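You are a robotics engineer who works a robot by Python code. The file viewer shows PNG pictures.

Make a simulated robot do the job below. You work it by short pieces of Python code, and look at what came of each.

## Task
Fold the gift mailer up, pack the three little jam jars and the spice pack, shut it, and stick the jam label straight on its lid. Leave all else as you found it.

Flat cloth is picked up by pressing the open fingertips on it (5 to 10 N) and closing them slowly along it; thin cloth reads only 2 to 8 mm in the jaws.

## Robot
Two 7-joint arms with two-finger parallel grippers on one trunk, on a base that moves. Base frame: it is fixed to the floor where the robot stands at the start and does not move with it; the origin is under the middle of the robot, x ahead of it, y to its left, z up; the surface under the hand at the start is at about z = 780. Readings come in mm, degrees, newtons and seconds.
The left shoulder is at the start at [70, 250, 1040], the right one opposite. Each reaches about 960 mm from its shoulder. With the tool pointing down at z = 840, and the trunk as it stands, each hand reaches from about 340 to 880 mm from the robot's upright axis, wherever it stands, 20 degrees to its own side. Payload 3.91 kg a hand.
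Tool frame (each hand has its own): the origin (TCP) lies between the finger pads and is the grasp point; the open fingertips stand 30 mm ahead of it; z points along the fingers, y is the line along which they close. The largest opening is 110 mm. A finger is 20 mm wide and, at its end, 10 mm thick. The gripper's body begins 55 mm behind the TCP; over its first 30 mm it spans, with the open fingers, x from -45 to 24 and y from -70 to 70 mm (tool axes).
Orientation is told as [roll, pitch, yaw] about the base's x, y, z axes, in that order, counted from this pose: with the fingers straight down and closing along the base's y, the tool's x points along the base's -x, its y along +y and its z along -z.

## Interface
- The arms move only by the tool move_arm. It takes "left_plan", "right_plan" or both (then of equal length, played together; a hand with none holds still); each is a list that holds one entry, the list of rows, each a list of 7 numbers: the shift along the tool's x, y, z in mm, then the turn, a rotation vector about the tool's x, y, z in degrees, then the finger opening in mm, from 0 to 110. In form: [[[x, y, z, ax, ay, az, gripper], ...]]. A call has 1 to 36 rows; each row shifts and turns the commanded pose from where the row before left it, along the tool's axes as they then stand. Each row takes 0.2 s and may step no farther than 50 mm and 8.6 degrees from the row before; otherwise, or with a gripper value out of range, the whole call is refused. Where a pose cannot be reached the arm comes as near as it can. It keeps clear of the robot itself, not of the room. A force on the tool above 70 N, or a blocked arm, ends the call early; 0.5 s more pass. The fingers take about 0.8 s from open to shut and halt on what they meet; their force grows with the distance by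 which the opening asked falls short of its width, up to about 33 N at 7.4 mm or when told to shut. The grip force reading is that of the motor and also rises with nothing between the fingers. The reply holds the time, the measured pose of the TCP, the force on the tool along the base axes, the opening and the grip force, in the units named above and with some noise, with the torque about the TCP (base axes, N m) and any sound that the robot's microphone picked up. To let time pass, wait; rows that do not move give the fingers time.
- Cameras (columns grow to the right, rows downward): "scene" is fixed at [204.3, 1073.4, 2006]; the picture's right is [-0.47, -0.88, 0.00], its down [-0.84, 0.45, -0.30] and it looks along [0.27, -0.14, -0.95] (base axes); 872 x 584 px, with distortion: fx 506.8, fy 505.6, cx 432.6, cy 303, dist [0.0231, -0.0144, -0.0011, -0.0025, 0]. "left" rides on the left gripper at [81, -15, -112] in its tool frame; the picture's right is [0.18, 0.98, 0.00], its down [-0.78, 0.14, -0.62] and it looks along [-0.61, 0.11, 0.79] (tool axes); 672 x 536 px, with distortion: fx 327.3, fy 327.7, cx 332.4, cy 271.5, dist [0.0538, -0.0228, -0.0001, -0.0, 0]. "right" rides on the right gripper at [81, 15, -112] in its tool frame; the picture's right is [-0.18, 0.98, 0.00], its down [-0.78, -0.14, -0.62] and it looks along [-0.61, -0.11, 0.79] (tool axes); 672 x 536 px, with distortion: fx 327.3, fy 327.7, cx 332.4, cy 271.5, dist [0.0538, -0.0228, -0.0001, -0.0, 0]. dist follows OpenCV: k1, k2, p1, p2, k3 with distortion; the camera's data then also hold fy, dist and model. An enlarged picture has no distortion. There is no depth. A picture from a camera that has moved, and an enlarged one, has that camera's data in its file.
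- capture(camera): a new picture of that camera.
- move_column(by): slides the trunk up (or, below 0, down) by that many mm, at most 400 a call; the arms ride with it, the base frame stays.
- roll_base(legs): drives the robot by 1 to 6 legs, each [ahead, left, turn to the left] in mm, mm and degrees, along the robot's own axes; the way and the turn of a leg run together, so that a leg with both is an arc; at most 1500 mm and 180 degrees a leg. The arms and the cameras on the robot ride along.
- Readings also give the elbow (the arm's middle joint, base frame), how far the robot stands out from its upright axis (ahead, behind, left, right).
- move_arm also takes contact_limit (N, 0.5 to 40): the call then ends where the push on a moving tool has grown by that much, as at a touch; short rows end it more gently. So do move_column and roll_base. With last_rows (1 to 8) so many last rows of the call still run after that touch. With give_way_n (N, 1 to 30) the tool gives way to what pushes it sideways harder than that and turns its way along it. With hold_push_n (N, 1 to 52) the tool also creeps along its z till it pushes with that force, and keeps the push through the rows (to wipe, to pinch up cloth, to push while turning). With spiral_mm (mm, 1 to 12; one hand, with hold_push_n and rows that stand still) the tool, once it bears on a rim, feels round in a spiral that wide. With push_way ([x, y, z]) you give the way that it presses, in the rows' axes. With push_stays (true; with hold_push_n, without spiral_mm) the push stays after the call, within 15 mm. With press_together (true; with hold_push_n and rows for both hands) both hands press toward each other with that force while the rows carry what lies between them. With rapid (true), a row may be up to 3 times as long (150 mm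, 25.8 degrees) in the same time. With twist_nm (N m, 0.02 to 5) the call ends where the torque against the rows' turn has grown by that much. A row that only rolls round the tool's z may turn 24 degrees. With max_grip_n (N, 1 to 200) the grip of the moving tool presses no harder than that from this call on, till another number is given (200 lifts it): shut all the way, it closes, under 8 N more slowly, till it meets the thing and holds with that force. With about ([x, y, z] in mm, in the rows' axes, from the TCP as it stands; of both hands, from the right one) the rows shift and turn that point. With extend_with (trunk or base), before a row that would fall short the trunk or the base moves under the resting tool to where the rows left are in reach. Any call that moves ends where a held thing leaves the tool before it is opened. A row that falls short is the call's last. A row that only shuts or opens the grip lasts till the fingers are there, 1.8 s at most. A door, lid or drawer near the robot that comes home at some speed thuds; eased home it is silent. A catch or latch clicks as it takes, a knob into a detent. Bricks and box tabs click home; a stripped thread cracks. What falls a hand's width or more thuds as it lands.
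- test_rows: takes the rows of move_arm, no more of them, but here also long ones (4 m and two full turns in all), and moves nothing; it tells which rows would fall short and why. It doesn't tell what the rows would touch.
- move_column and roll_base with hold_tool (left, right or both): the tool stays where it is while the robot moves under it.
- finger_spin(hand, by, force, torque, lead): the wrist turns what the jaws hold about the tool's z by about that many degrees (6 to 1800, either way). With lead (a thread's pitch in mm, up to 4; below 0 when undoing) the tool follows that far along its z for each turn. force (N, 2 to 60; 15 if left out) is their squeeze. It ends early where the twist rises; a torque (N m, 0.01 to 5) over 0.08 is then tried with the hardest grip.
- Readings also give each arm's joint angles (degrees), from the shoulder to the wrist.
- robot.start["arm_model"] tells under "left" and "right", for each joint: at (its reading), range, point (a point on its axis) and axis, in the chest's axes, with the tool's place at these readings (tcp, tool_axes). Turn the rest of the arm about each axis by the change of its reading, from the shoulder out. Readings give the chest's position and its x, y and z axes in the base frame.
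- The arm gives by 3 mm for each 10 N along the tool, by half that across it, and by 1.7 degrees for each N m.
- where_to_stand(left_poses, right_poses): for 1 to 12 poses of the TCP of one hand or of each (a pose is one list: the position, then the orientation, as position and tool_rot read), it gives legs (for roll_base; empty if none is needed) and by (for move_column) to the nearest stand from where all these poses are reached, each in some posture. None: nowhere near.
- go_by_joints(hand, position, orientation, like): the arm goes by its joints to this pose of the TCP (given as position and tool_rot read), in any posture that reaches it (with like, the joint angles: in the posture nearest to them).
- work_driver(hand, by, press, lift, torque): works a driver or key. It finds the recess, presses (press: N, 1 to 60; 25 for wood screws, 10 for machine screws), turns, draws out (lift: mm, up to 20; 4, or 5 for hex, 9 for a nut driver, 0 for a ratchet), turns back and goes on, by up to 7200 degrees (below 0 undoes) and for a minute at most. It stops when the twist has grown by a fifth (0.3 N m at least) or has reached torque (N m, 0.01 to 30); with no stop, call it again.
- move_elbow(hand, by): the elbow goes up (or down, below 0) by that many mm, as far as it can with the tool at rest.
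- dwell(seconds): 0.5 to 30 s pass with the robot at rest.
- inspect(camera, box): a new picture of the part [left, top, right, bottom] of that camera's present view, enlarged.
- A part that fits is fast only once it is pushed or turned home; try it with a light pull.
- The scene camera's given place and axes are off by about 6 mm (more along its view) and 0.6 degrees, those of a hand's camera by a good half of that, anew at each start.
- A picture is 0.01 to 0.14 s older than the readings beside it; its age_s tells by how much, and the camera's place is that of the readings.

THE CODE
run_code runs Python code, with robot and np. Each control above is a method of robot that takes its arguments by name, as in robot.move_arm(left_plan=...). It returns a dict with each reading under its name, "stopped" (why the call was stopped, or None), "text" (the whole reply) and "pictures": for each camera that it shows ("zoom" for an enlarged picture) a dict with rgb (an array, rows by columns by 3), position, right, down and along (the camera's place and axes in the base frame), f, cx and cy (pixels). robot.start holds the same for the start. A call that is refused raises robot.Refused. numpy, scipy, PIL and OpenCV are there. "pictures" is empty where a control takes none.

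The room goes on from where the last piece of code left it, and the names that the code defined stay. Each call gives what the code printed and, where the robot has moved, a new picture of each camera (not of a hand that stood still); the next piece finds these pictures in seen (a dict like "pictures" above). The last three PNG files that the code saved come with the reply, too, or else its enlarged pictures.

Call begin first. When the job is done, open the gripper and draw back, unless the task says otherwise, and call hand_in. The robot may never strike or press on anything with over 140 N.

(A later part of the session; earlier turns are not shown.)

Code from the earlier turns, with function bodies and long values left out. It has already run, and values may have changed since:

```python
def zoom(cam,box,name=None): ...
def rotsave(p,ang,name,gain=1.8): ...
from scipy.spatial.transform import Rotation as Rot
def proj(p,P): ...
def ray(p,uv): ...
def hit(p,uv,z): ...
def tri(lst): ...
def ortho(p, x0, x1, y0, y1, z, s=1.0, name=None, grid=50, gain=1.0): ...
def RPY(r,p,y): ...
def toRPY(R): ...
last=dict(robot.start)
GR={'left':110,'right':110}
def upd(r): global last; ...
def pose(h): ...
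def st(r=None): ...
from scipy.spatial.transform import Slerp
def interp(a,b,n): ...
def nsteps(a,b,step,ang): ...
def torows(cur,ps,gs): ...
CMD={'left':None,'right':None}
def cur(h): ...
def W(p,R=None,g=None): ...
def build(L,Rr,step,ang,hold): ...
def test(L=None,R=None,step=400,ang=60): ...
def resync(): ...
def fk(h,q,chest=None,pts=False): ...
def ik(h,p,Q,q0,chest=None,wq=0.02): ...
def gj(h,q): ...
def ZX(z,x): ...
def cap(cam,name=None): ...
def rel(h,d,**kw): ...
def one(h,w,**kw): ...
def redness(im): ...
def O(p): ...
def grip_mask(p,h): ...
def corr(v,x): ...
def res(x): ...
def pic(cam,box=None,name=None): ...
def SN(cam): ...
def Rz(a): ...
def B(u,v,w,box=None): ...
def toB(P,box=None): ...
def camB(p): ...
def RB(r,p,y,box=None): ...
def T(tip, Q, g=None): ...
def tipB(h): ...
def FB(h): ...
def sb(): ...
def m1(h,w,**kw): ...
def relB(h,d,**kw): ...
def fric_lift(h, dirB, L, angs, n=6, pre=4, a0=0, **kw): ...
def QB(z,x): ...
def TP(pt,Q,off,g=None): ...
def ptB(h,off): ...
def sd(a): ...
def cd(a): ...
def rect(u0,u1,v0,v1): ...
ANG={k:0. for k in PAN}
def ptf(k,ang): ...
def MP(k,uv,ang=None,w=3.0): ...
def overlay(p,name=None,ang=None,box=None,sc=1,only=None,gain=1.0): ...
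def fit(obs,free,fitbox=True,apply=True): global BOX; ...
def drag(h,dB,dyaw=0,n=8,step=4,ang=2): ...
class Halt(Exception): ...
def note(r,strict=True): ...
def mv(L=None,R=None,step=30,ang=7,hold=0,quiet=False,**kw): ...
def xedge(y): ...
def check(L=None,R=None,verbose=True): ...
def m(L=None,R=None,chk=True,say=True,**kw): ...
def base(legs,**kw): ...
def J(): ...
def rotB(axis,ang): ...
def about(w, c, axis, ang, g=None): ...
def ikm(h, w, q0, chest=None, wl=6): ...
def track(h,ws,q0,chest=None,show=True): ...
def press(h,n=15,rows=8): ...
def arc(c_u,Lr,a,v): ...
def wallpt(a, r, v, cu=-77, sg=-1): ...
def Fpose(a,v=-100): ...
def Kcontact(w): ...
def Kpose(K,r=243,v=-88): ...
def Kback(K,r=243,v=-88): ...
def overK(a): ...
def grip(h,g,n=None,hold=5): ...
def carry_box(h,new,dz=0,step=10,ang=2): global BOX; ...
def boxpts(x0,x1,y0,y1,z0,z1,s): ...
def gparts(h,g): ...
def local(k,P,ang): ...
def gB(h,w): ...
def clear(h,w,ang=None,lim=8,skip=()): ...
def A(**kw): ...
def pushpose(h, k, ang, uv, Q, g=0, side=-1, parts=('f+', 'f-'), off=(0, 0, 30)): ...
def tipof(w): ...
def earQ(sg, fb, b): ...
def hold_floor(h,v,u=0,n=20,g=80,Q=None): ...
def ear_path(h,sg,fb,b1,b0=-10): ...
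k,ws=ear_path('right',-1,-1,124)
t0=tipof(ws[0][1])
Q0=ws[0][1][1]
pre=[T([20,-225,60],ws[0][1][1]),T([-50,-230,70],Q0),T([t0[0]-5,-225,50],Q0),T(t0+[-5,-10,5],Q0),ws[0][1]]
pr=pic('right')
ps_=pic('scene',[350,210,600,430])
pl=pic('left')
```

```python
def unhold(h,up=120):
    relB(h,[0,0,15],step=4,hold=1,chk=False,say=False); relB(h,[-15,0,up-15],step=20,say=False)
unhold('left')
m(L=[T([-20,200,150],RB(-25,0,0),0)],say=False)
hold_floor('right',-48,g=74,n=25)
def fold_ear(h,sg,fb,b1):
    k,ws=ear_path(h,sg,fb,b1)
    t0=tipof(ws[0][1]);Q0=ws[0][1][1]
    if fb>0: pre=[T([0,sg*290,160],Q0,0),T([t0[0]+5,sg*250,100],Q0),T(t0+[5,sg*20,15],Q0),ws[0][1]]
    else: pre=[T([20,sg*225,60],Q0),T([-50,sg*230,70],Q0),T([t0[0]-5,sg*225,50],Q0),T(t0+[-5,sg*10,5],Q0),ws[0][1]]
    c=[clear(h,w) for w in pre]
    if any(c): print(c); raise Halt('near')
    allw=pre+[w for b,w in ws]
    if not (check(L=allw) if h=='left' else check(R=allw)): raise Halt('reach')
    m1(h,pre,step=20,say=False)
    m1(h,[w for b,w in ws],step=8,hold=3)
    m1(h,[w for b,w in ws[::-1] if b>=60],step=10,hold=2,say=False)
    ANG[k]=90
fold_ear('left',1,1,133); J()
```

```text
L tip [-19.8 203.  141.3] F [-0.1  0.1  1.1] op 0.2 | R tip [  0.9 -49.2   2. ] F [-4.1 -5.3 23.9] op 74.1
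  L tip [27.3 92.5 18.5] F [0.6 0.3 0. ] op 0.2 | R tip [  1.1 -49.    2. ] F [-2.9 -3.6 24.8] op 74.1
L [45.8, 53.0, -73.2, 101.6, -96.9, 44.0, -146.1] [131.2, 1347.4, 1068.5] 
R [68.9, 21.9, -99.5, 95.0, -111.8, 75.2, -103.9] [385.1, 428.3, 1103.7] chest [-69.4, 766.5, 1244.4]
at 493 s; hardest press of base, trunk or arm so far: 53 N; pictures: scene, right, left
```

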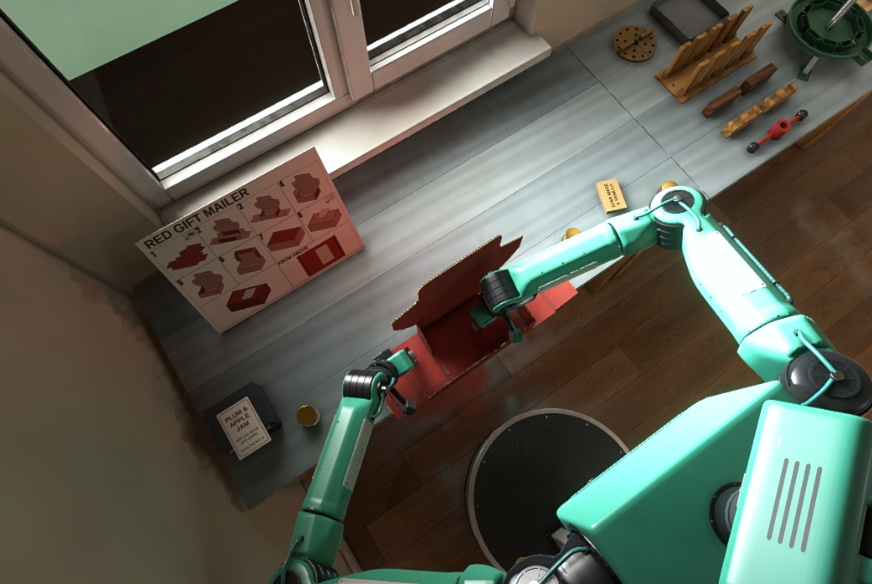

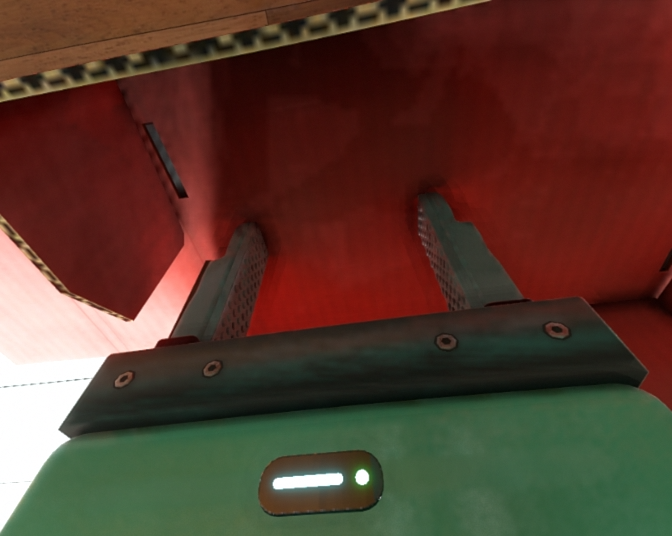

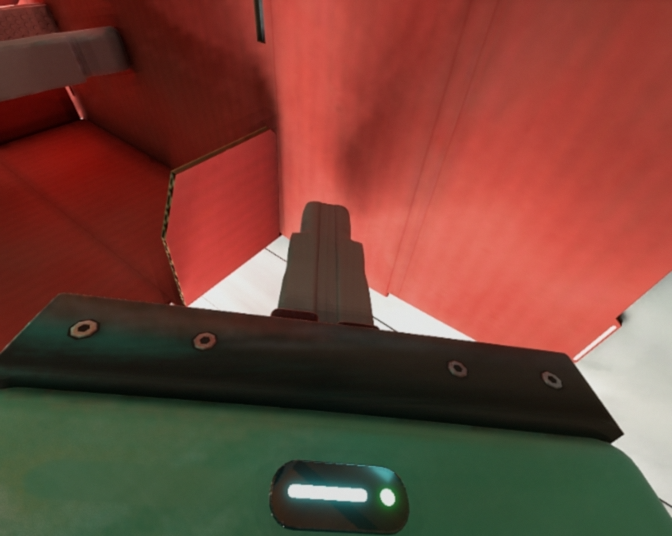

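```python
CMD['left']=None
def unhold(h,up=120):
    relB(h,[0,0,20],step=4,hold=2,chk=False,say=False); CMD[h]=None; relB(h,[-15,0,up-15],step=20,say=False)
fold_ear('left',1,-1,127)
Q0=earQ(1,-1,0)
m(L=[T([-20,190,120],Q0)],hold=1)
pl=pic('left');overlay(pl,'a.png',sc=2);
```

```text
L tip [-23.4  96.2  25.1] F [-0.6  1.2  0. ] op 0.2 | R tip [  1.2 -48.8   2. ] F [-2.6 -4.6 25.3] op 74.1
  L tip [-19.  190.5 120.6] F [0.7 0.1 0.1] op 0.2 | R tip [  1.2 -48.8   2. ] F [-2.4 -4.6 24.6] op 74.1
at 506 s; hardest press of base, trunk or arm so far: 53 N; pictures: scene, left, a.png
```

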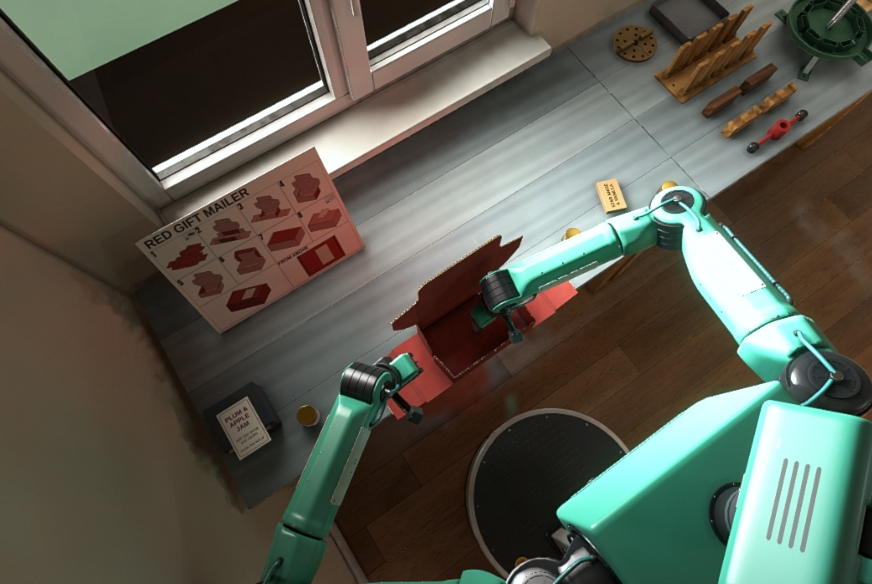

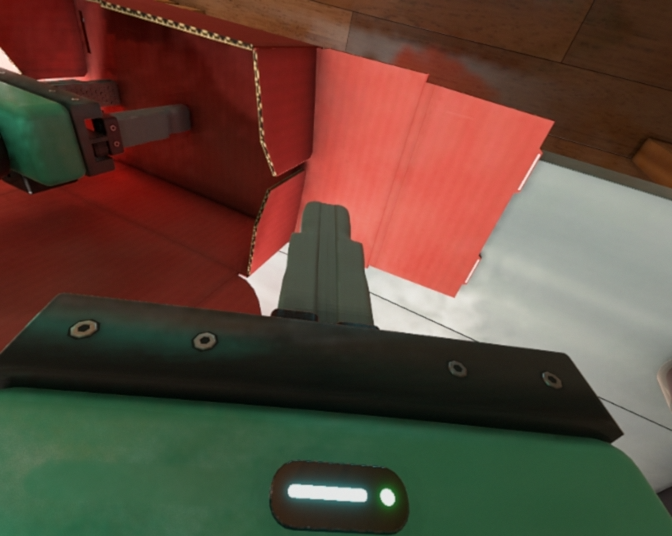

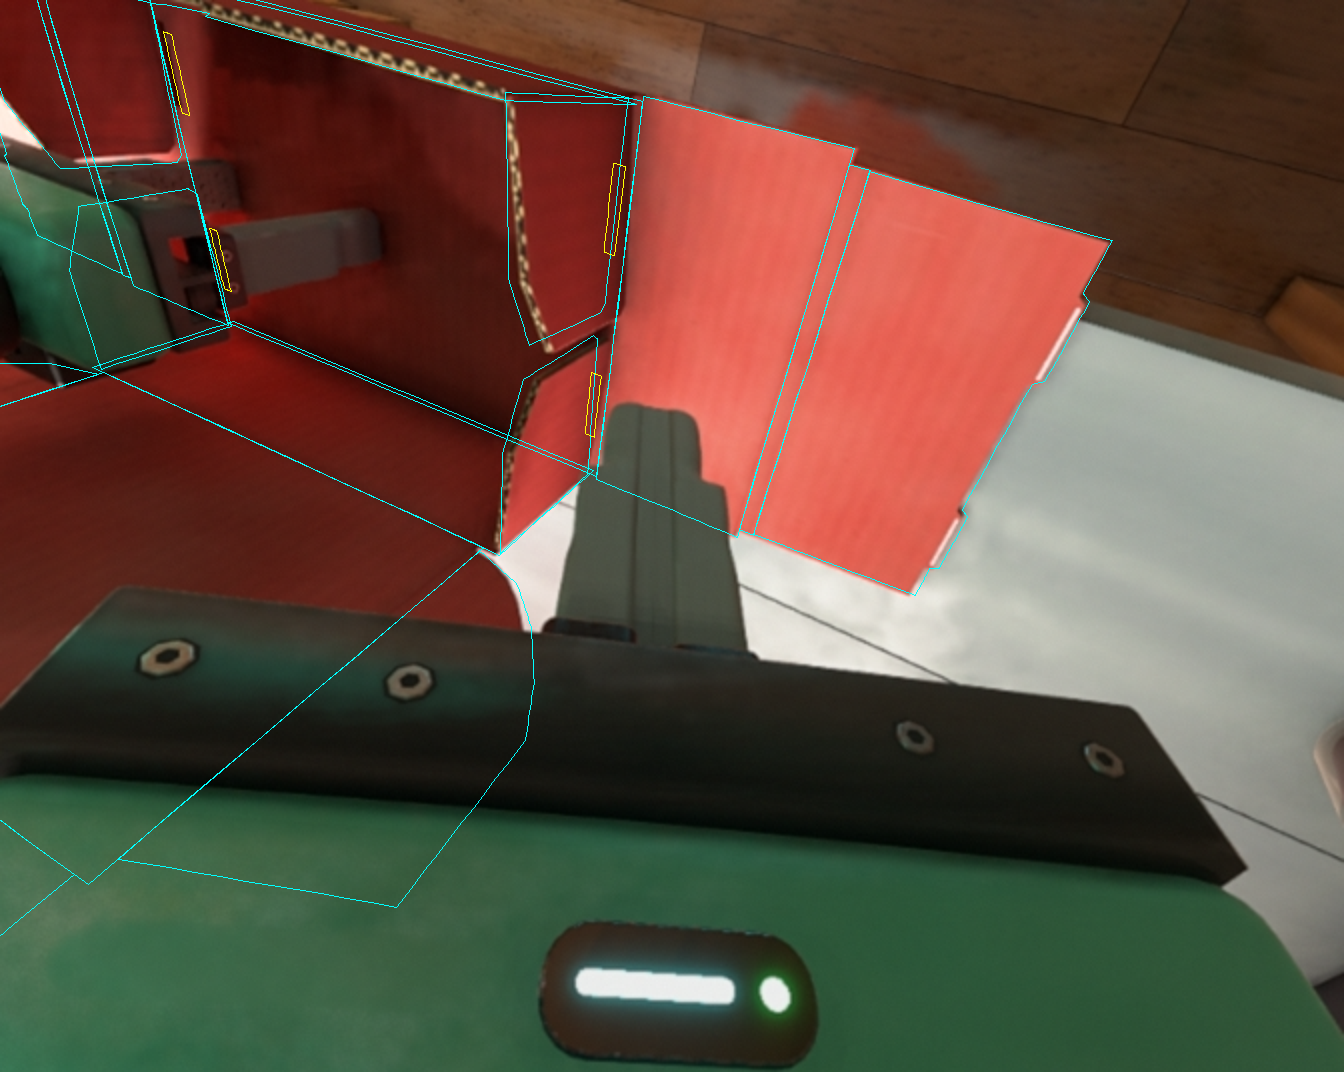

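```python
ANG.update(eFl=83,eKl=85,eFr=84,eKr=90)
def wing_hook_path(h,sg,S1=88):
    s='l' if sg>0 else 'r'; Q=RB(0,-45,0); hk=[-10,0,15]
    pre=[TP([-130,sg*255,70],Q,hk,0),TP([-100,sg*255,-7],Q,hk,0),TP([-73,sg*255,-7],Q,hk,0)]
    ws=[TP([-72,sg*255,3],Q,hk,0),TP([-70,sg*254,16],Q,hk,0),TP([-64,sg*252,30],Q,hk,0)]
    for S in list(range(20,int(S1)-2,6))+[S1]:
        a=A(**{'S'+s:S}); w=pushpose(h,'I'+s,a,(-52,sg*255),Q); c=clear(h,w,a,lim=5,skip=['I'+s])
        if c: print(' near',S,c)
        ws.append(w)
    return pre,ws
pre,ws=wing_hook_path('left',1)
for w in pre+ws[:5]+ws[-2:]: print(tipof(w),clear('left',w,lim=10,skip=['Il']))
print(check(L=pre+ws))
m(L=[T([-60,260,130],Q0)]+pre[:2],say=False); m(L=pre[2:],step=5,contact_limit=4,hold=1)
m(L=ws[:5],step=6,hold=2)
```

```text
[-126.5  255.    52.3] []
[-96.5 255.  -24.7] []
[-69.5 255.  -24.7] []
[-68.5 255.  -14.7] []
[-66.5 254.   -1.7] []
[-60.5 252.   12.3] []
[-52.  260.2  10.8] []
[-52.  258.5  25.1] []
[-52.  165.5 128.9] []
[-52.  143.9 133.8] []
TEST(24 rows): left hand would fall short: row 4, 5, 6, 7, 8, 9, 10, 11, 12, 13, 14, 15, 16, 17, 18, 19, 20, 21, 22, 23, 24 (row 4: joint 5 at its end (1 is at the shoulder); short by 12.0 mm and 4.0 degrees; another posture of the arm reaches the last pose; with extend_with the robot looks for a place from which the rows are in reach)
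False
TEST(11 rows): left hand would fall short: row 7, 8, 9, 10, 11 (row 7: joint 5 at its end (1 is at the shoulder); short by 10.0 mm and 4.0 degrees; another posture of the arm reaches the last pose; with extend_with the robot looks for a place from which the rows are in reach)
Traceback (most recent call last):
  File "code67", line 15, in <module>
    m(L=[T([-60,260,130],Q0)]+pre[:2],say=False); m(L=pre[2:],step=5,contact_limit=4,hold=1)
    ~^^^^^^^^^^^^^^^^^^^^^^^^^^^^^^^^^^^^^^^^^^^
  File "code38", line 15, in m
    if chk and not check(L,R): raise Halt('test')
                               ^^^^^^^^^^^^^^^^^^
Halt: test
at 506 s; hardest press of base, trunk or arm so far: 53 N; pictures: scene
```

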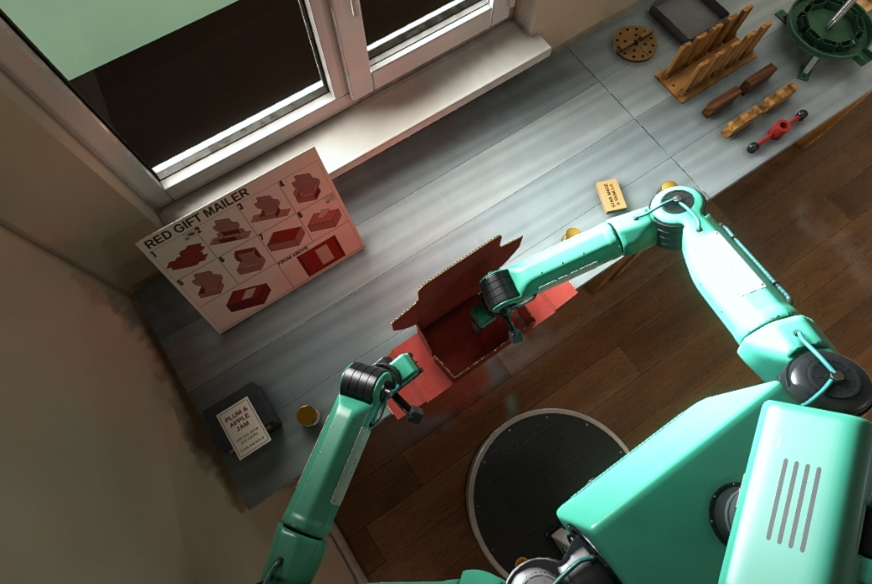

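```python
def wing_hook_path(h,sg,Q,S1=88,u0=-68,v0=257):
    s='l' if sg>0 else 'r'
    w0=pushpose(h,'I'+s,A(**{'S'+s:0}),(u0,sg*v0),Q); t=tipof(w0)
    pre=[T(t+[-55,0,80],Q,0),T(t+[-28,0,-6],Q,0),T(t+[0,0,-6],Q,0)]
    ws=[]
    for S in [0,4,8,12,16]+list(range(20,int(S1)-2,6))+[S1]:
        a=A(**{'S'+s:S}); uu=u0+(-54-u0)*np.clip((S-10)/12,0,1)
        w=pushpose(h,'I'+s,a,(uu,sg*v0),Q); c=clear(h,w,a,lim=4,skip=['I'+s])
        if c: print(' near',S,c)
        ws.append(w)
    return pre,ws
for yw,pt in ((-15,-45),(-30,-45),(0,-35),(-30,-38)):
    Q=RB(0,pt,yw); pre,ws=wing_hook_path('left',1,Q,u0=-70)
    print(yw,pt,tipof(pre[2]),clear('left',pre[2],lim=12),check(L=[T([-60,260,130],Q0)]+pre+ws))
```

```text
TEST(29 rows): left hand would fall short: row 11, 23, 24, 25, 26, 27, 28, 29 (row 11: joint 5, 7 at its end (1 is at the shoulder); short by 29.0 mm and 1.0 degrees; another posture of the arm reaches the last pose; with extend_with the robot looks for a place from which the rows are in reach)
-15 -45 [-70.  257.  -23.7] ['f+/Il 4', 'f-/Il 5'] False
-30 -45 [-70.  257.  -31.5] ['f+/Il 4', 'f-/Il 9'] True
TEST(28 rows): left hand would fall short: row 7, 8, 9, 10, 11, 12, 13, 14, 15, 16, 17, 18, 19, 20 (row 7: joint 5 at its end (1 is at the shoulder); short by 14.0 mm and 5.0 degrees; another posture of the arm reaches the last pose; with extend_with the robot looks for a place from which the rows are in reach)
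0 -35 [-70.  257.  -26.1] ['f+/Il 3', 'f-/Il 3'] False
-30 -38 [-70.  257.  -34.8] ['f+/Il 2', 'f-/Il 8'] True
at 506 s; hardest press of base, trunk or arm so far: 53 N; pictures: scene
```

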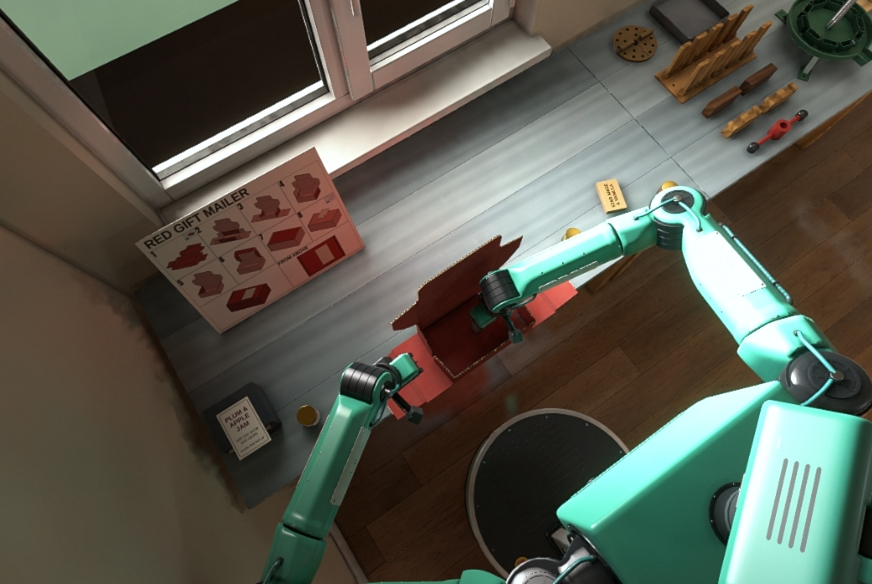

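```python
Q=RB(0,-45,-30); pre,ws=wing_hook_path('left',1,Q,u0=-70)
m(L=[T([-60,260,130],Q0)]+pre[:2],say=False); r=m(L=pre[2:],step=5,contact_limit=4,hold=1)
if r['stopped']: raise Halt('touch')
m(L=ws[:7],step=6,hold=2)
```

```text
L tip [-69.6 255.6 -32.5] F [-0.7  0.3  0.6] op 0.2 | R tip [  1.2 -48.7   2. ] F [-2.7 -3.6 25.4] op 74.1
  L tip [-53.1 255.3  34.5] F [-2.4  0.  -0.4] op 0.2 | R tip [  2.3 -48.    2.3] F [ 0.4 -0.1 25.6] op 74.0
at 516 s; hardest press of base, trunk or arm so far: 53 N; pictures: scene, left
```

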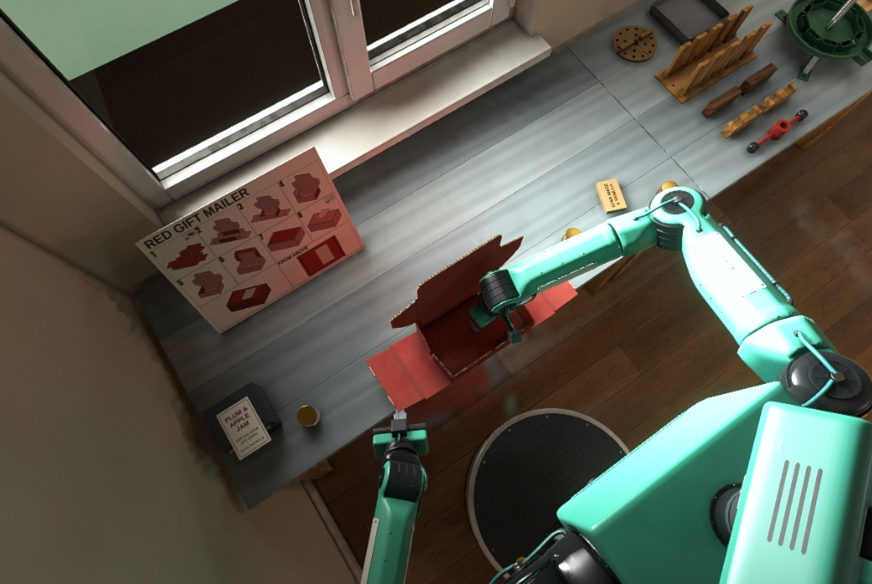

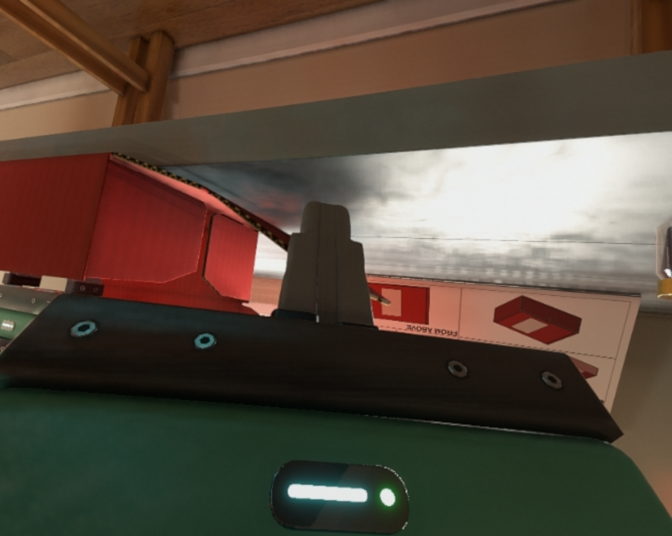

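```python
ANG['Sl']=22
ps_=pic('scene',[350,220,600,420]);overlay(ps_,'b.png');pr=pic('right');overlay(pr,'a.png');
```

```text
at 516 s; hardest press of base, trunk or arm so far: 53 N; pictures: b.png, a.png
```

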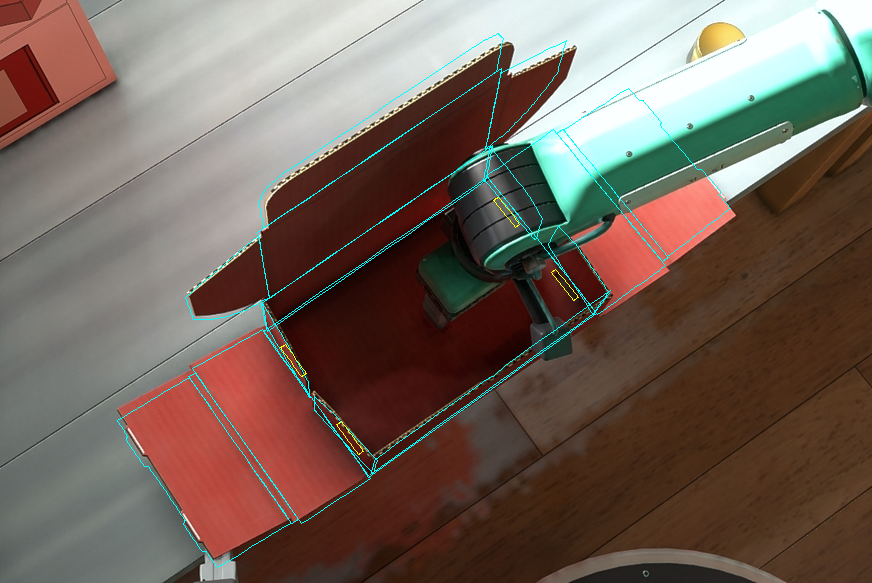

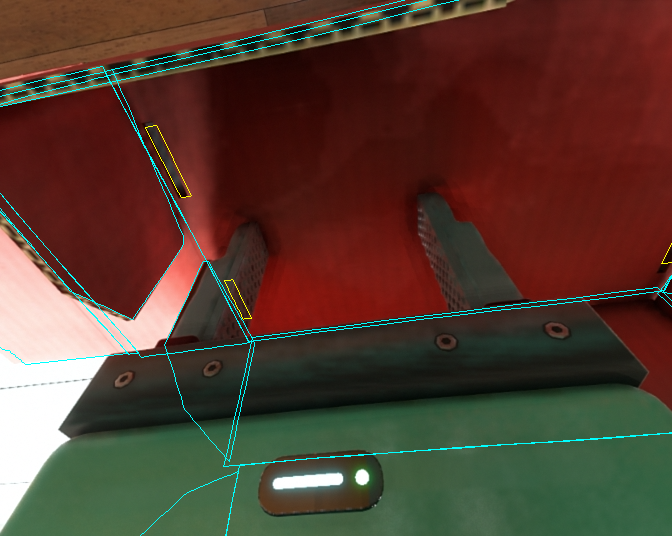

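```python
fit([(ps_,'Il',(71,279),(117,410)),(ps_,'Sl',(78.5,198),(190,367)),(ps_,'Sl',(-78.5,198),(299,518)),(ps_,'Ir',(-71,-279),(735,215)),(ps_,'Sr',(-78.5,-198),(669,271)),(ps_,'dl',(273,177.5),(189,294)),(ps_,'dr',(273,-177.5),(576,48)),(ps_,'F',(-153,119),(374,455)),(pr,'floor',(-41,-115.5),(165,160))],['Sl','Tl','K','F'])
ANG['Tl']=0
u_now=tipB('left')[0];print(u_now)
ws=[]
for S in list(range(32,86,6))+[88]:
    a=A(Sl=S); w=pushpose('left','Il',a,(u_now,257),Q); ws.append(w); c=clear('left',w,a,lim=5,skip=['Il'])
    if c: print(S,c)
m(L=ws[:6],step=8,hold=2)
pic('scene',[370,270,520,420],'a.png')
m(L=ws[6:],step=8,hold=2)
```

```text
box [440.6 829.2   6. ] {'Sl': 19.4, 'Tl': 7.4, 'K': 87.7, 'F': 90.1} res [0.9 2.8 2.9 0.7 0.8 0.8 1.4 1.5 0.9]
-58.951722162828716
  L tip [-57.3 200.1 113.4] F [-0.3  0.4 -0.3] op 0.2 | R tip [  3.5 -46.4   2.3] F [ 0.1 -1.  25.1] op 74.0
  L tip [-59.6 140.7 136.7] F [1.6 0.9 1.5] op 0.2 | R tip [  3.5 -46.4   2.3] F [ 0.1 -0.1 24.8] op 74.0
at 522 s; hardest press of base, trunk or arm so far: 53 N; pictures: scene, left, a.png
```

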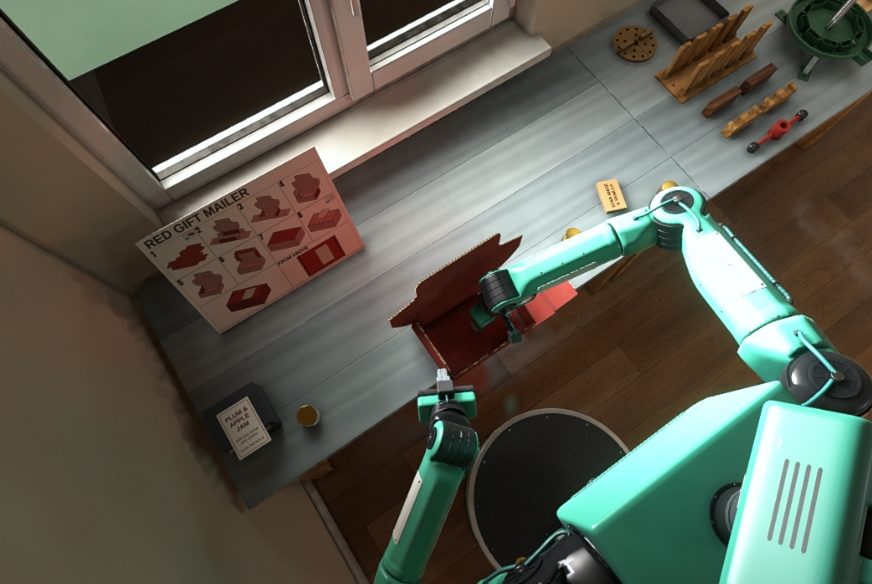

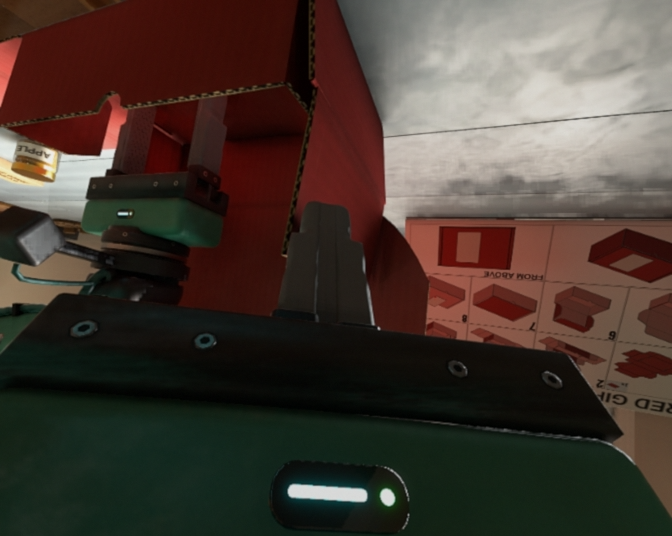

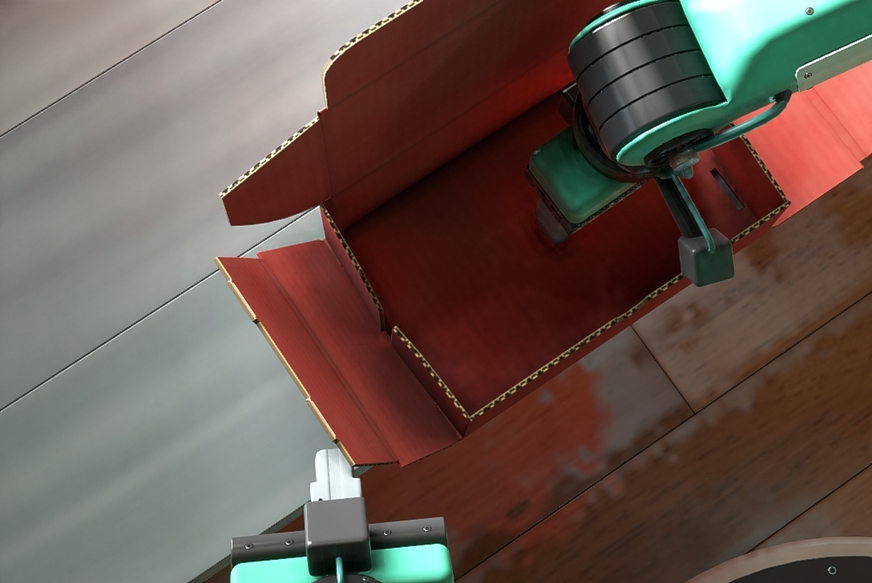

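```python
def roll_tau(phi): return float(np.interp(phi,[0,50,90,135,165,180],[50,50,28,15,5,0]))
def roll_pose(h,sg,phi,gap=2.0,r=52,S=90,u=0,gmax=None):
    s='l' if sg>0 else 'r'; a=A(**{'S'+s:S,'T'+s:phi/2,'I'+s:phi/2}); Q=RB(-sg*roll_tau(phi),0,0)
    fi,fo=('f-','f+') if sg>0 else ('f+','f-')
    g=60.
    for it in range(4):
        off=(0,-sg*(g/2+(5 if phi<100 else 0)),30)
        w=pushpose(h,'I'+s,a,(u,sg*(205+r)),Q,g,parts=(fi,),off=off)
        P=gB(h,w)[fo]; P=P[P[:,2]<80]
        if gmax is not None: g=gmax; continue
        if len(P)==0: g+=15; continue
        vmin=(sg*P[:,1]).min(); g=float(np.clip(g+(123.5+gap-vmin)/cd(roll_tau(phi)),0,108))
    off=(0,-sg*(g/2+(5 if phi<100 else 0)),30)
    return pushpose(h,'I'+s,a,(u,sg*(205+r)),Q,g,parts=(fi,),off=off),a
for phi in (15,25,35,45,60,75,90,105,120,135,150,160,170):
    w,a=roll_pose('left',1,phi,gmax=75 if phi<50 else None)
    G=gB('left',w)
    print(phi,'g %.0f'%w[2],tipof(w),'outer low %.0f'%G['f+'][:,2].min(),'body v %.0f'%G['body'][:,1].min(),clear('left',w,a,lim=6))
```

```text
15 g 75 [ -0.  138.4 103. ] outer low 67 body v 157 ['f-/Il 0']
25 g 75 [ -0.  128.4 100.1] outer low 64 body v 147 ['f-/Il 0']
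35 g 75 [ -0.  119.   95.3] outer low 59 body v 138 ['f-/Il 0']
45 g 75 [ -0.  111.2  89.5] outer low 53 body v 130 ['f-/Il 0']
60 g 66 [ -0.  102.   85.3] outer low 55 body v 110 ['f+/eFl 0', 'f+/eKl 0', 'f+/Sl 2', 'f-/Il 0']
75 g 66 [-0.  99.  77.3] outer low 52 body v 91 ['f+/eFl 0', 'f+/eKl 0', 'f+/Sl 2', 'f-/Il 0']
90 g 63 [-0.  97.5 69.1] outer low 49 body v 74 ['f+/eFl 0', 'f+/eKl 0', 'f+/Sl 2', 'f-/Il 0']
105 g 65 [-0.  95.7 56.7] outer low 40 body v 64 ['f+/eFl 0', 'f+/eKl 0', 'f+/Sl 2', 'f-/Il 0']
120 g 59 [ 0.  97.8 46.6] outer low 34 body v 58 ['f+/eFl 0', 'f+/eKl 0', 'f+/Sl 2', 'f-/Il 0']
135 g 49 [  0.  101.6  38.1] outer low 29 body v 54 ['f+/eFl 0', 'f+/eKl 0', 'f+/Sl 2', 'f-/Il 0']
150 g 38 [  0.  106.7  31.7] outer low 27 body v 51 ['f+/eFl 0', 'f+/eKl 0', 'f+/Sl 2', 'f-/Il 0']
160 g 30 [  0.  110.7  28.6] outer low 26 body v 49 ['f+/eFl 0', 'f+/eKl 0', 'f+/Sl 2', 'f-/Il 0']
170 g 21 [ -0.  115.   26.5] outer low 25 body v 48 ['f+/eFl 0', 'f+/eKl 0', 'f+/Sl 2', 'f-/Il 0']
at 522 s; hardest press of base, trunk or arm so far: 53 N; pictures: none, as the robot has not moved
```

```python
def run_rows(h,ws,lag=1,hold=2,**kw):
    # one row per waypoint (split if long), opening delayed by `lag` rows
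    c=cur(h); ps=[];gs=[];g=GR[h]
    for w in ws:
        t=(w[0],w[1]); k=nsteps(c,t,10,6); g1=g if w[2] is None else w[2]
        ps+=interp(c,t,k); gs+=list(np.linspace(g,g1,k+1)[1:]); c=t; g=g1
    ps+=[c]*(hold+lag); gs=[GR[h]]*lag+gs+[g]*hold
    if not (check(L=ws) if h=='left' else check(R=ws)): raise Halt('test')
    for i in range(0,len(ps),36):
        r=upd(robot.move_arm(**{h+'_plan':[torows(cur(h),ps[i:i+36],[float(x) for x in gs[i:i+36]])]},**kw))
        j=min(len(ps),i+36)-1; GR[h]=float(gs[j]); CMD[h]=None if (r['stopped'] or 'out of reach' in r['text']) else ps[j]
        note(r)
        if r['stopped']: break
    sb(); return r
def swing_in(h,sg,Qa,u0):
    s='l' if sg>0 else 'r'; Qb=RB(-sg*50,0,0); sl=Slerp([0,1],Rot.from_matrix([Qa,Qb])); a=A(**{'S'+s:84,'T'+s:4,'I'+s:4}); ws=[]
    for t in np.linspace(0,1,9)[1:]:
        w=pushpose(h,'I'+s,a,(u0*(1-t),sg*257),sl(t).as_matrix(),0); ws.append(w)
        c=clear(h,w,a,lim=5,skip=['I'+s])
        if c: print('near',t,c)
    return ws
ws=swing_in('left',1,Q,-58)
run_rows('left',ws)
ws=[roll_pose('left',1,phi,gmax=g)[0] for phi,g in zip(np.linspace(5,25,12),np.linspace(6,72,12))]
run_rows('left',ws)
pic('left',name='a.png')
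ws=[roll_pose('left',1,phi,gmax=72)[0] for phi in (30,35,40,45,50)]+[roll_pose('left',1,phi,gmax=68)[0] for phi in (55,60)]
run_rows('left',ws);J()
pic('scene',[370,270,520,420],'b.png');
```

```text
L tip [  0.7 135.5 134.6] F [-0.4  0.2  0. ] op 0.2 | R tip [  3.5 -46.5   2.3] F [-0.2  0.1 25.9] op 74.0
  L tip [  1.  127.   99.7] F [0.5 0.9 3.1] op 71.9 | R tip [  3.5 -46.5   2.3] F [ 1.  -0.8 25.5] op 74.0
  L tip [  1.1 100.7  85.5] F [-0.3  1.8  2.4] op 68.1 | R tip [  3.5 -46.5   2.3] F [-0.3 -0.2 25.4] op 74.0
L [20.4, 31.4, -27.1, 105.9, -104.7, 81.3, -144.1] [89.3, 1236.8, 926.3] 
R [68.9, 21.8, -99.4, 95.0, -111.9, 75.2, -103.4] [389.6, 428.2, 1103.7] chest [-68.5, 768.1, 1243.7]
at 532 s; hardest press of base, trunk or arm so far: 53 N; pictures: scene, left, a.png, b.png
```

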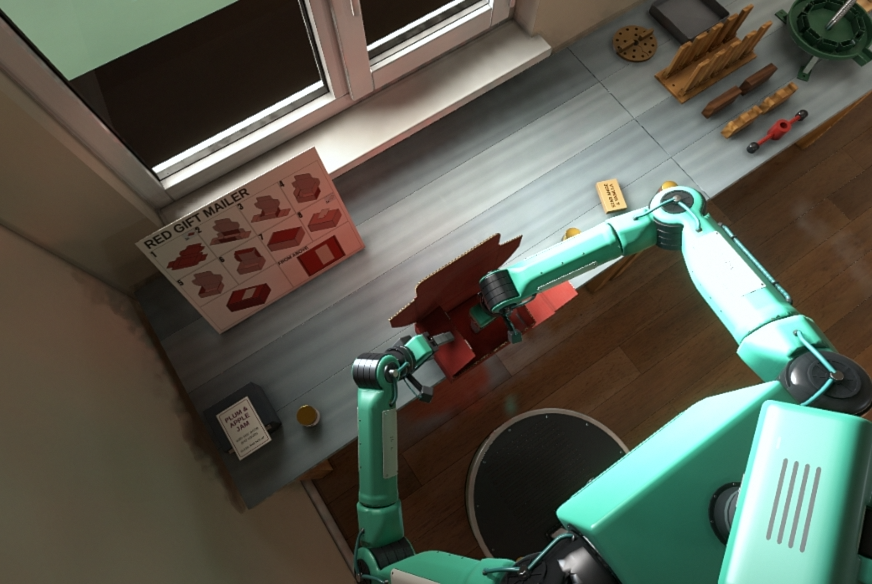

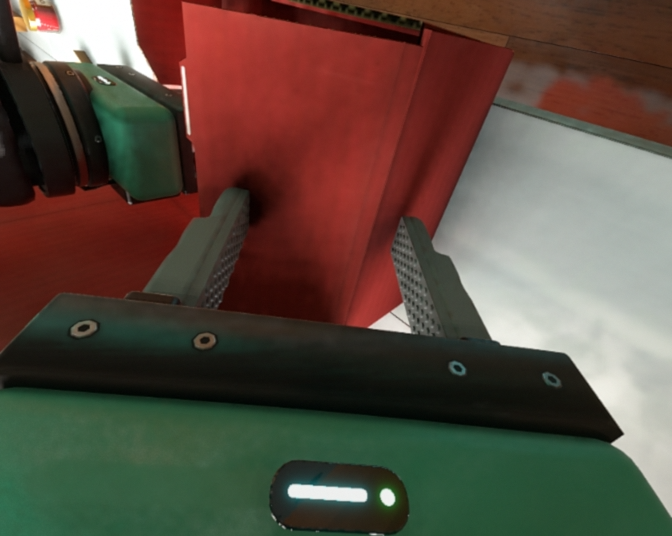

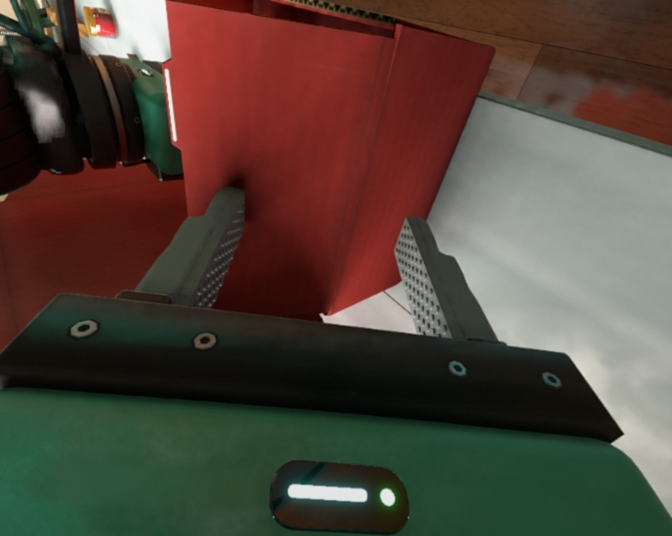

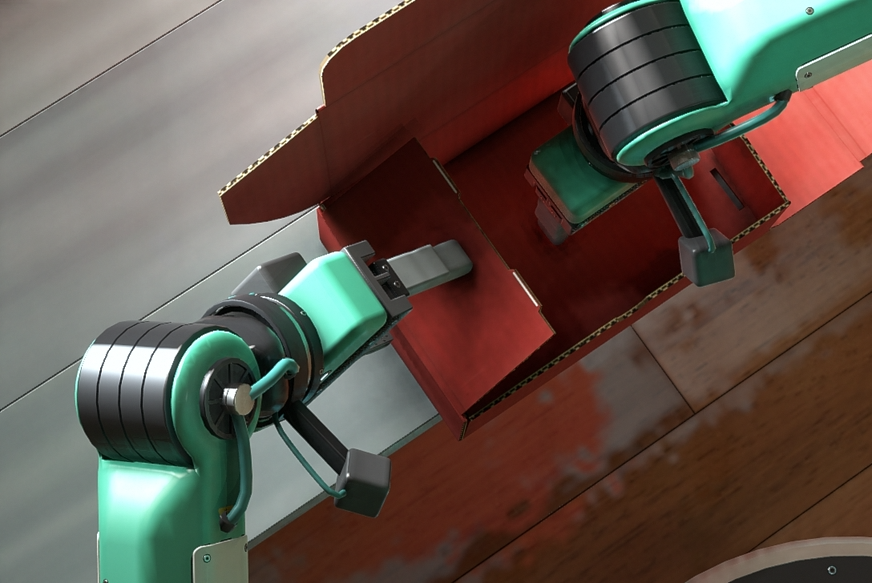

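```python
ws=[roll_pose('left',1,phi,gmax=67.9)[0] for phi in (65,70,75,80,85,90,95)]
ws=[W(w[0],w[1],68) for w in ws]
run_rows('left',ws)
overlay(pic('left'),'a.png',ang=A(Sl=90,Tl=47,Il=47),only=['Sl','Tl','Il','F'],sc=2)
ws=[roll_pose('left',1,phi)[0] for phi in (100,105,110,115,120)]
print([round(w[2]) for w in ws])
run_rows('left',ws)
overlay(pic('left'),'b.png',ang=A(Sl=90,Tl=60,Il=60),only=['Sl','Tl','Il','F'],sc=2);
```

```text
L tip [ 0.5 97.  64.7] F [-0.9 -0.7  2.6] op 68.2 | R tip [  3.5 -46.5   2.3] F [ 1.6  0.9 25.5] op 74.0
[67, 65, 63, 61, 59]
  L tip [ 0.7 96.5 45.2] F [1.2 0.1 1.9] op 58.9 | R tip [  3.5 -46.5   2.3] F [ 0.6 -0.1 25.6] op 74.0
at 536 s; hardest press of base, trunk or arm so far: 53 N; pictures: scene, left, a.png, b.png
```

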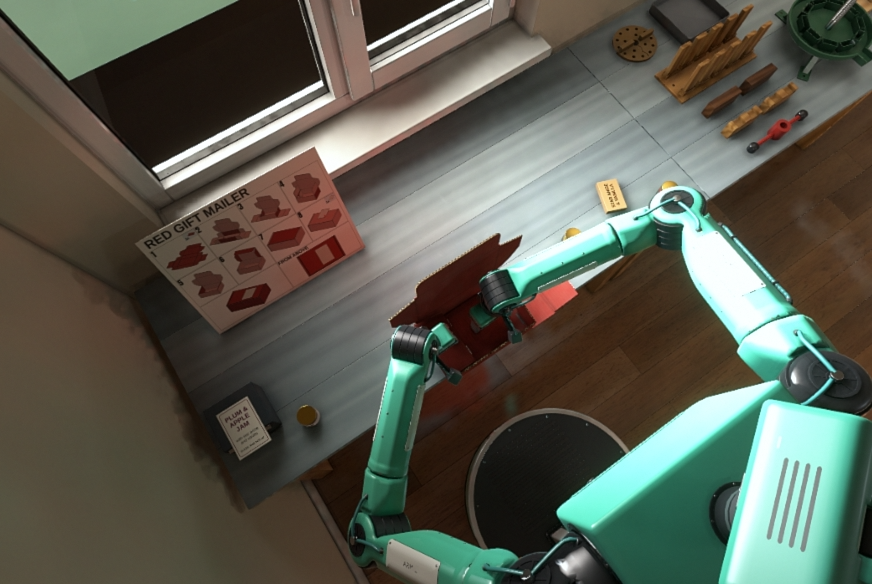

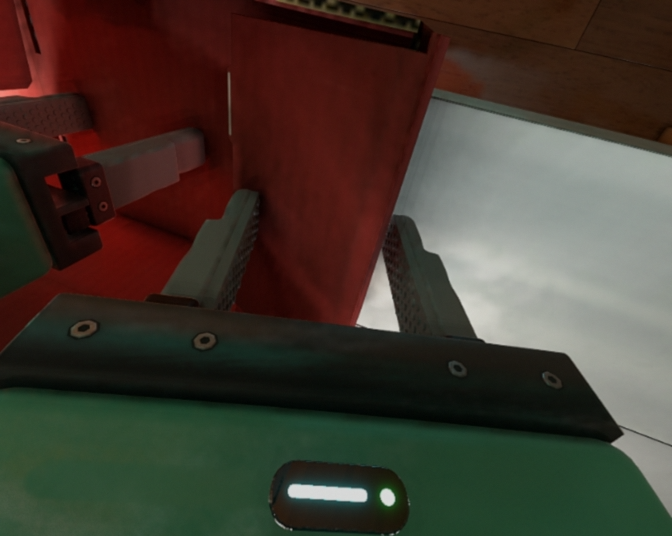

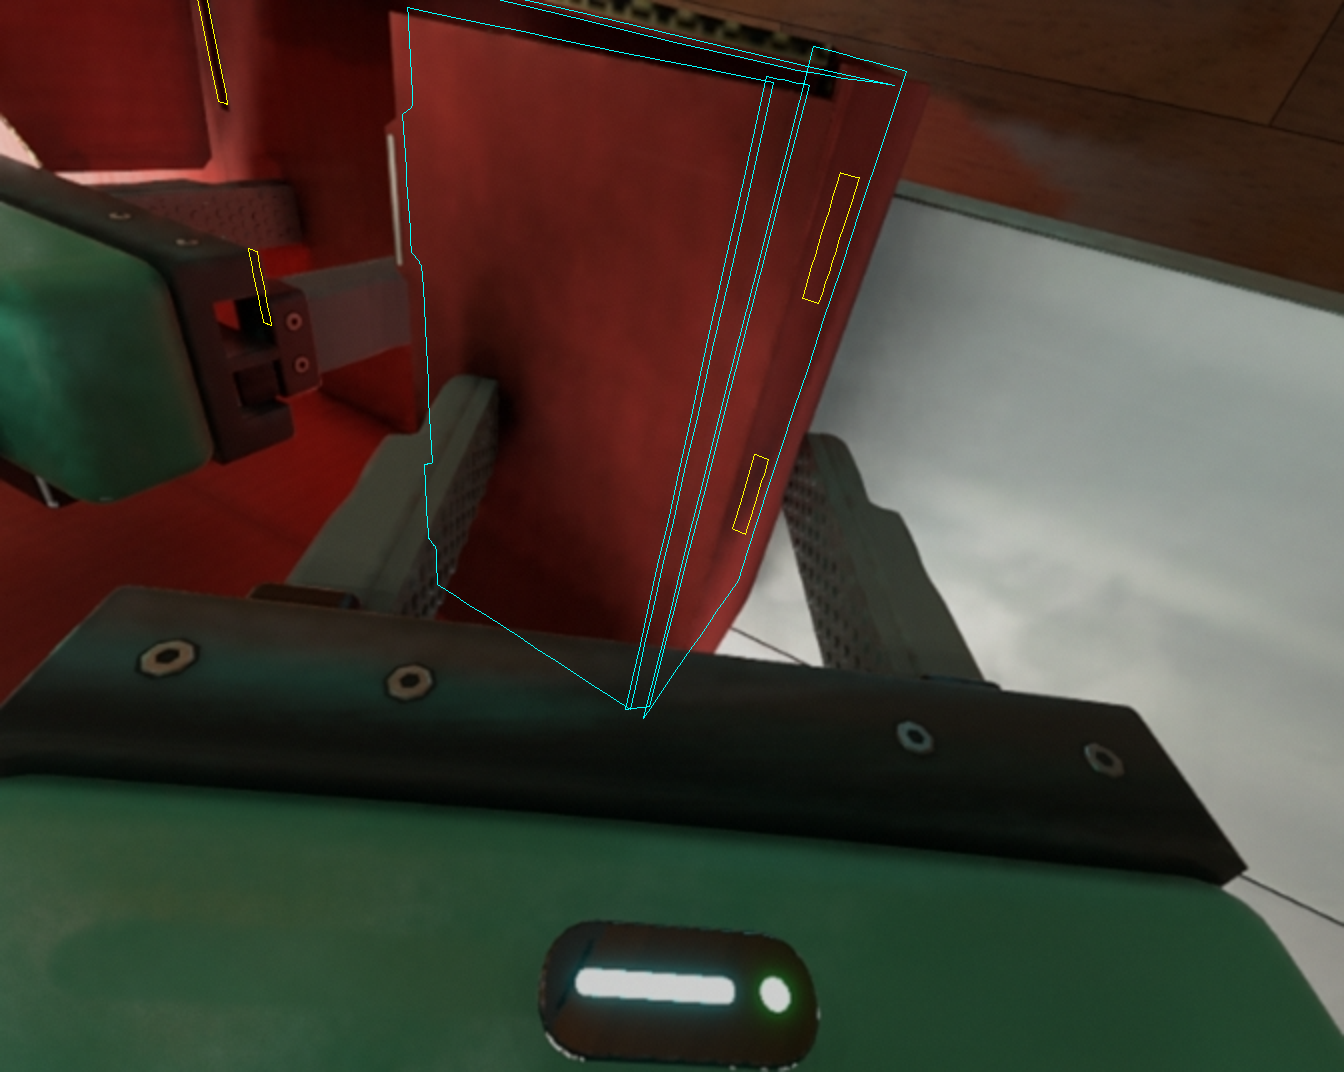

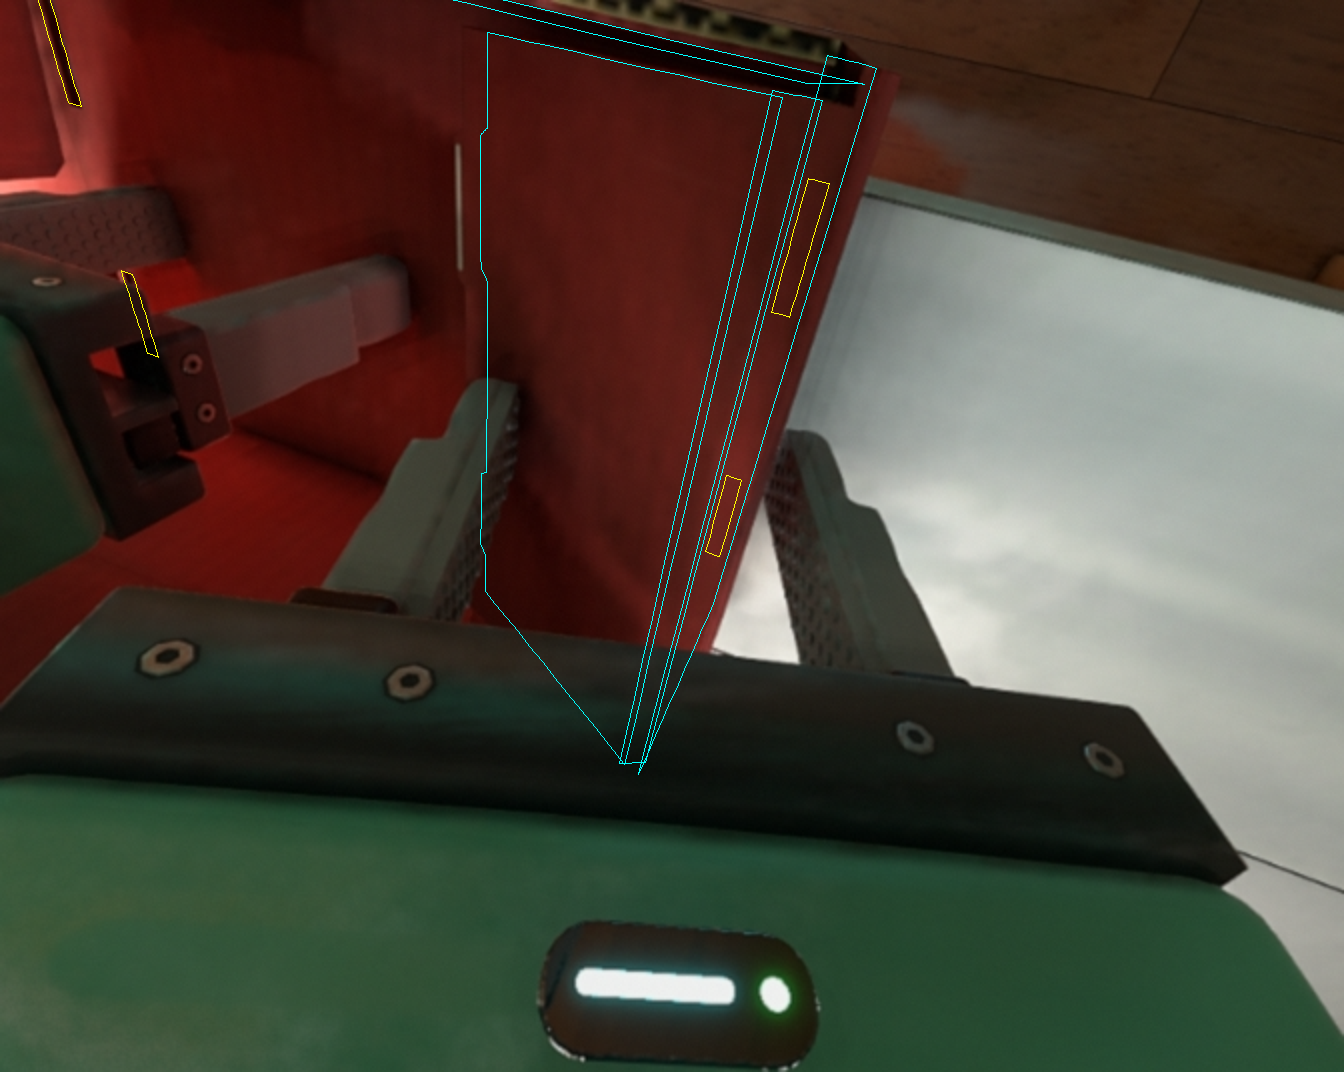

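```python
for ph in ((125,130,135,140,145),(150,155),(160,165)):
    ws=[roll_pose('left',1,phi,r=55)[0] for phi in ph]
    r=run_rows('left',ws); print(ph,GR['left'],last['left_grip_force'])
pic('left',name='a.png');pic('right',name='b.png');
```

```text
L tip [ -0.5 102.   30.6] F [-1.2  1.5  4. ] op 42.0 | R tip [  3.5 -46.5   2.3] F [ 1.  -0.3 26. ] op 74.0
(125, 130, 135, 140, 145) 43.857519811182726 2.0
  L tip [  0.7 104.7  27. ] F [-0.1  0.1  0.9] op 35.6 | R tip [  3.5 -46.5   2.3] F [ 1.   0.3 24.2] op 74.0
(150, 155) 35.31035764397429 1.9
  L tip [  1.2 108.7  24.1] F [-0.6  0.8  0.8] op 26.7 | R tip [  3.5 -46.5   2.3] F [ 0.9 -0.3 25.3] op 74.0
(160, 165) 26.22383987761709 2.2
at 541 s; hardest press of base, trunk or arm so far: 53 N; pictures: scene, left, a.png, b.png
```

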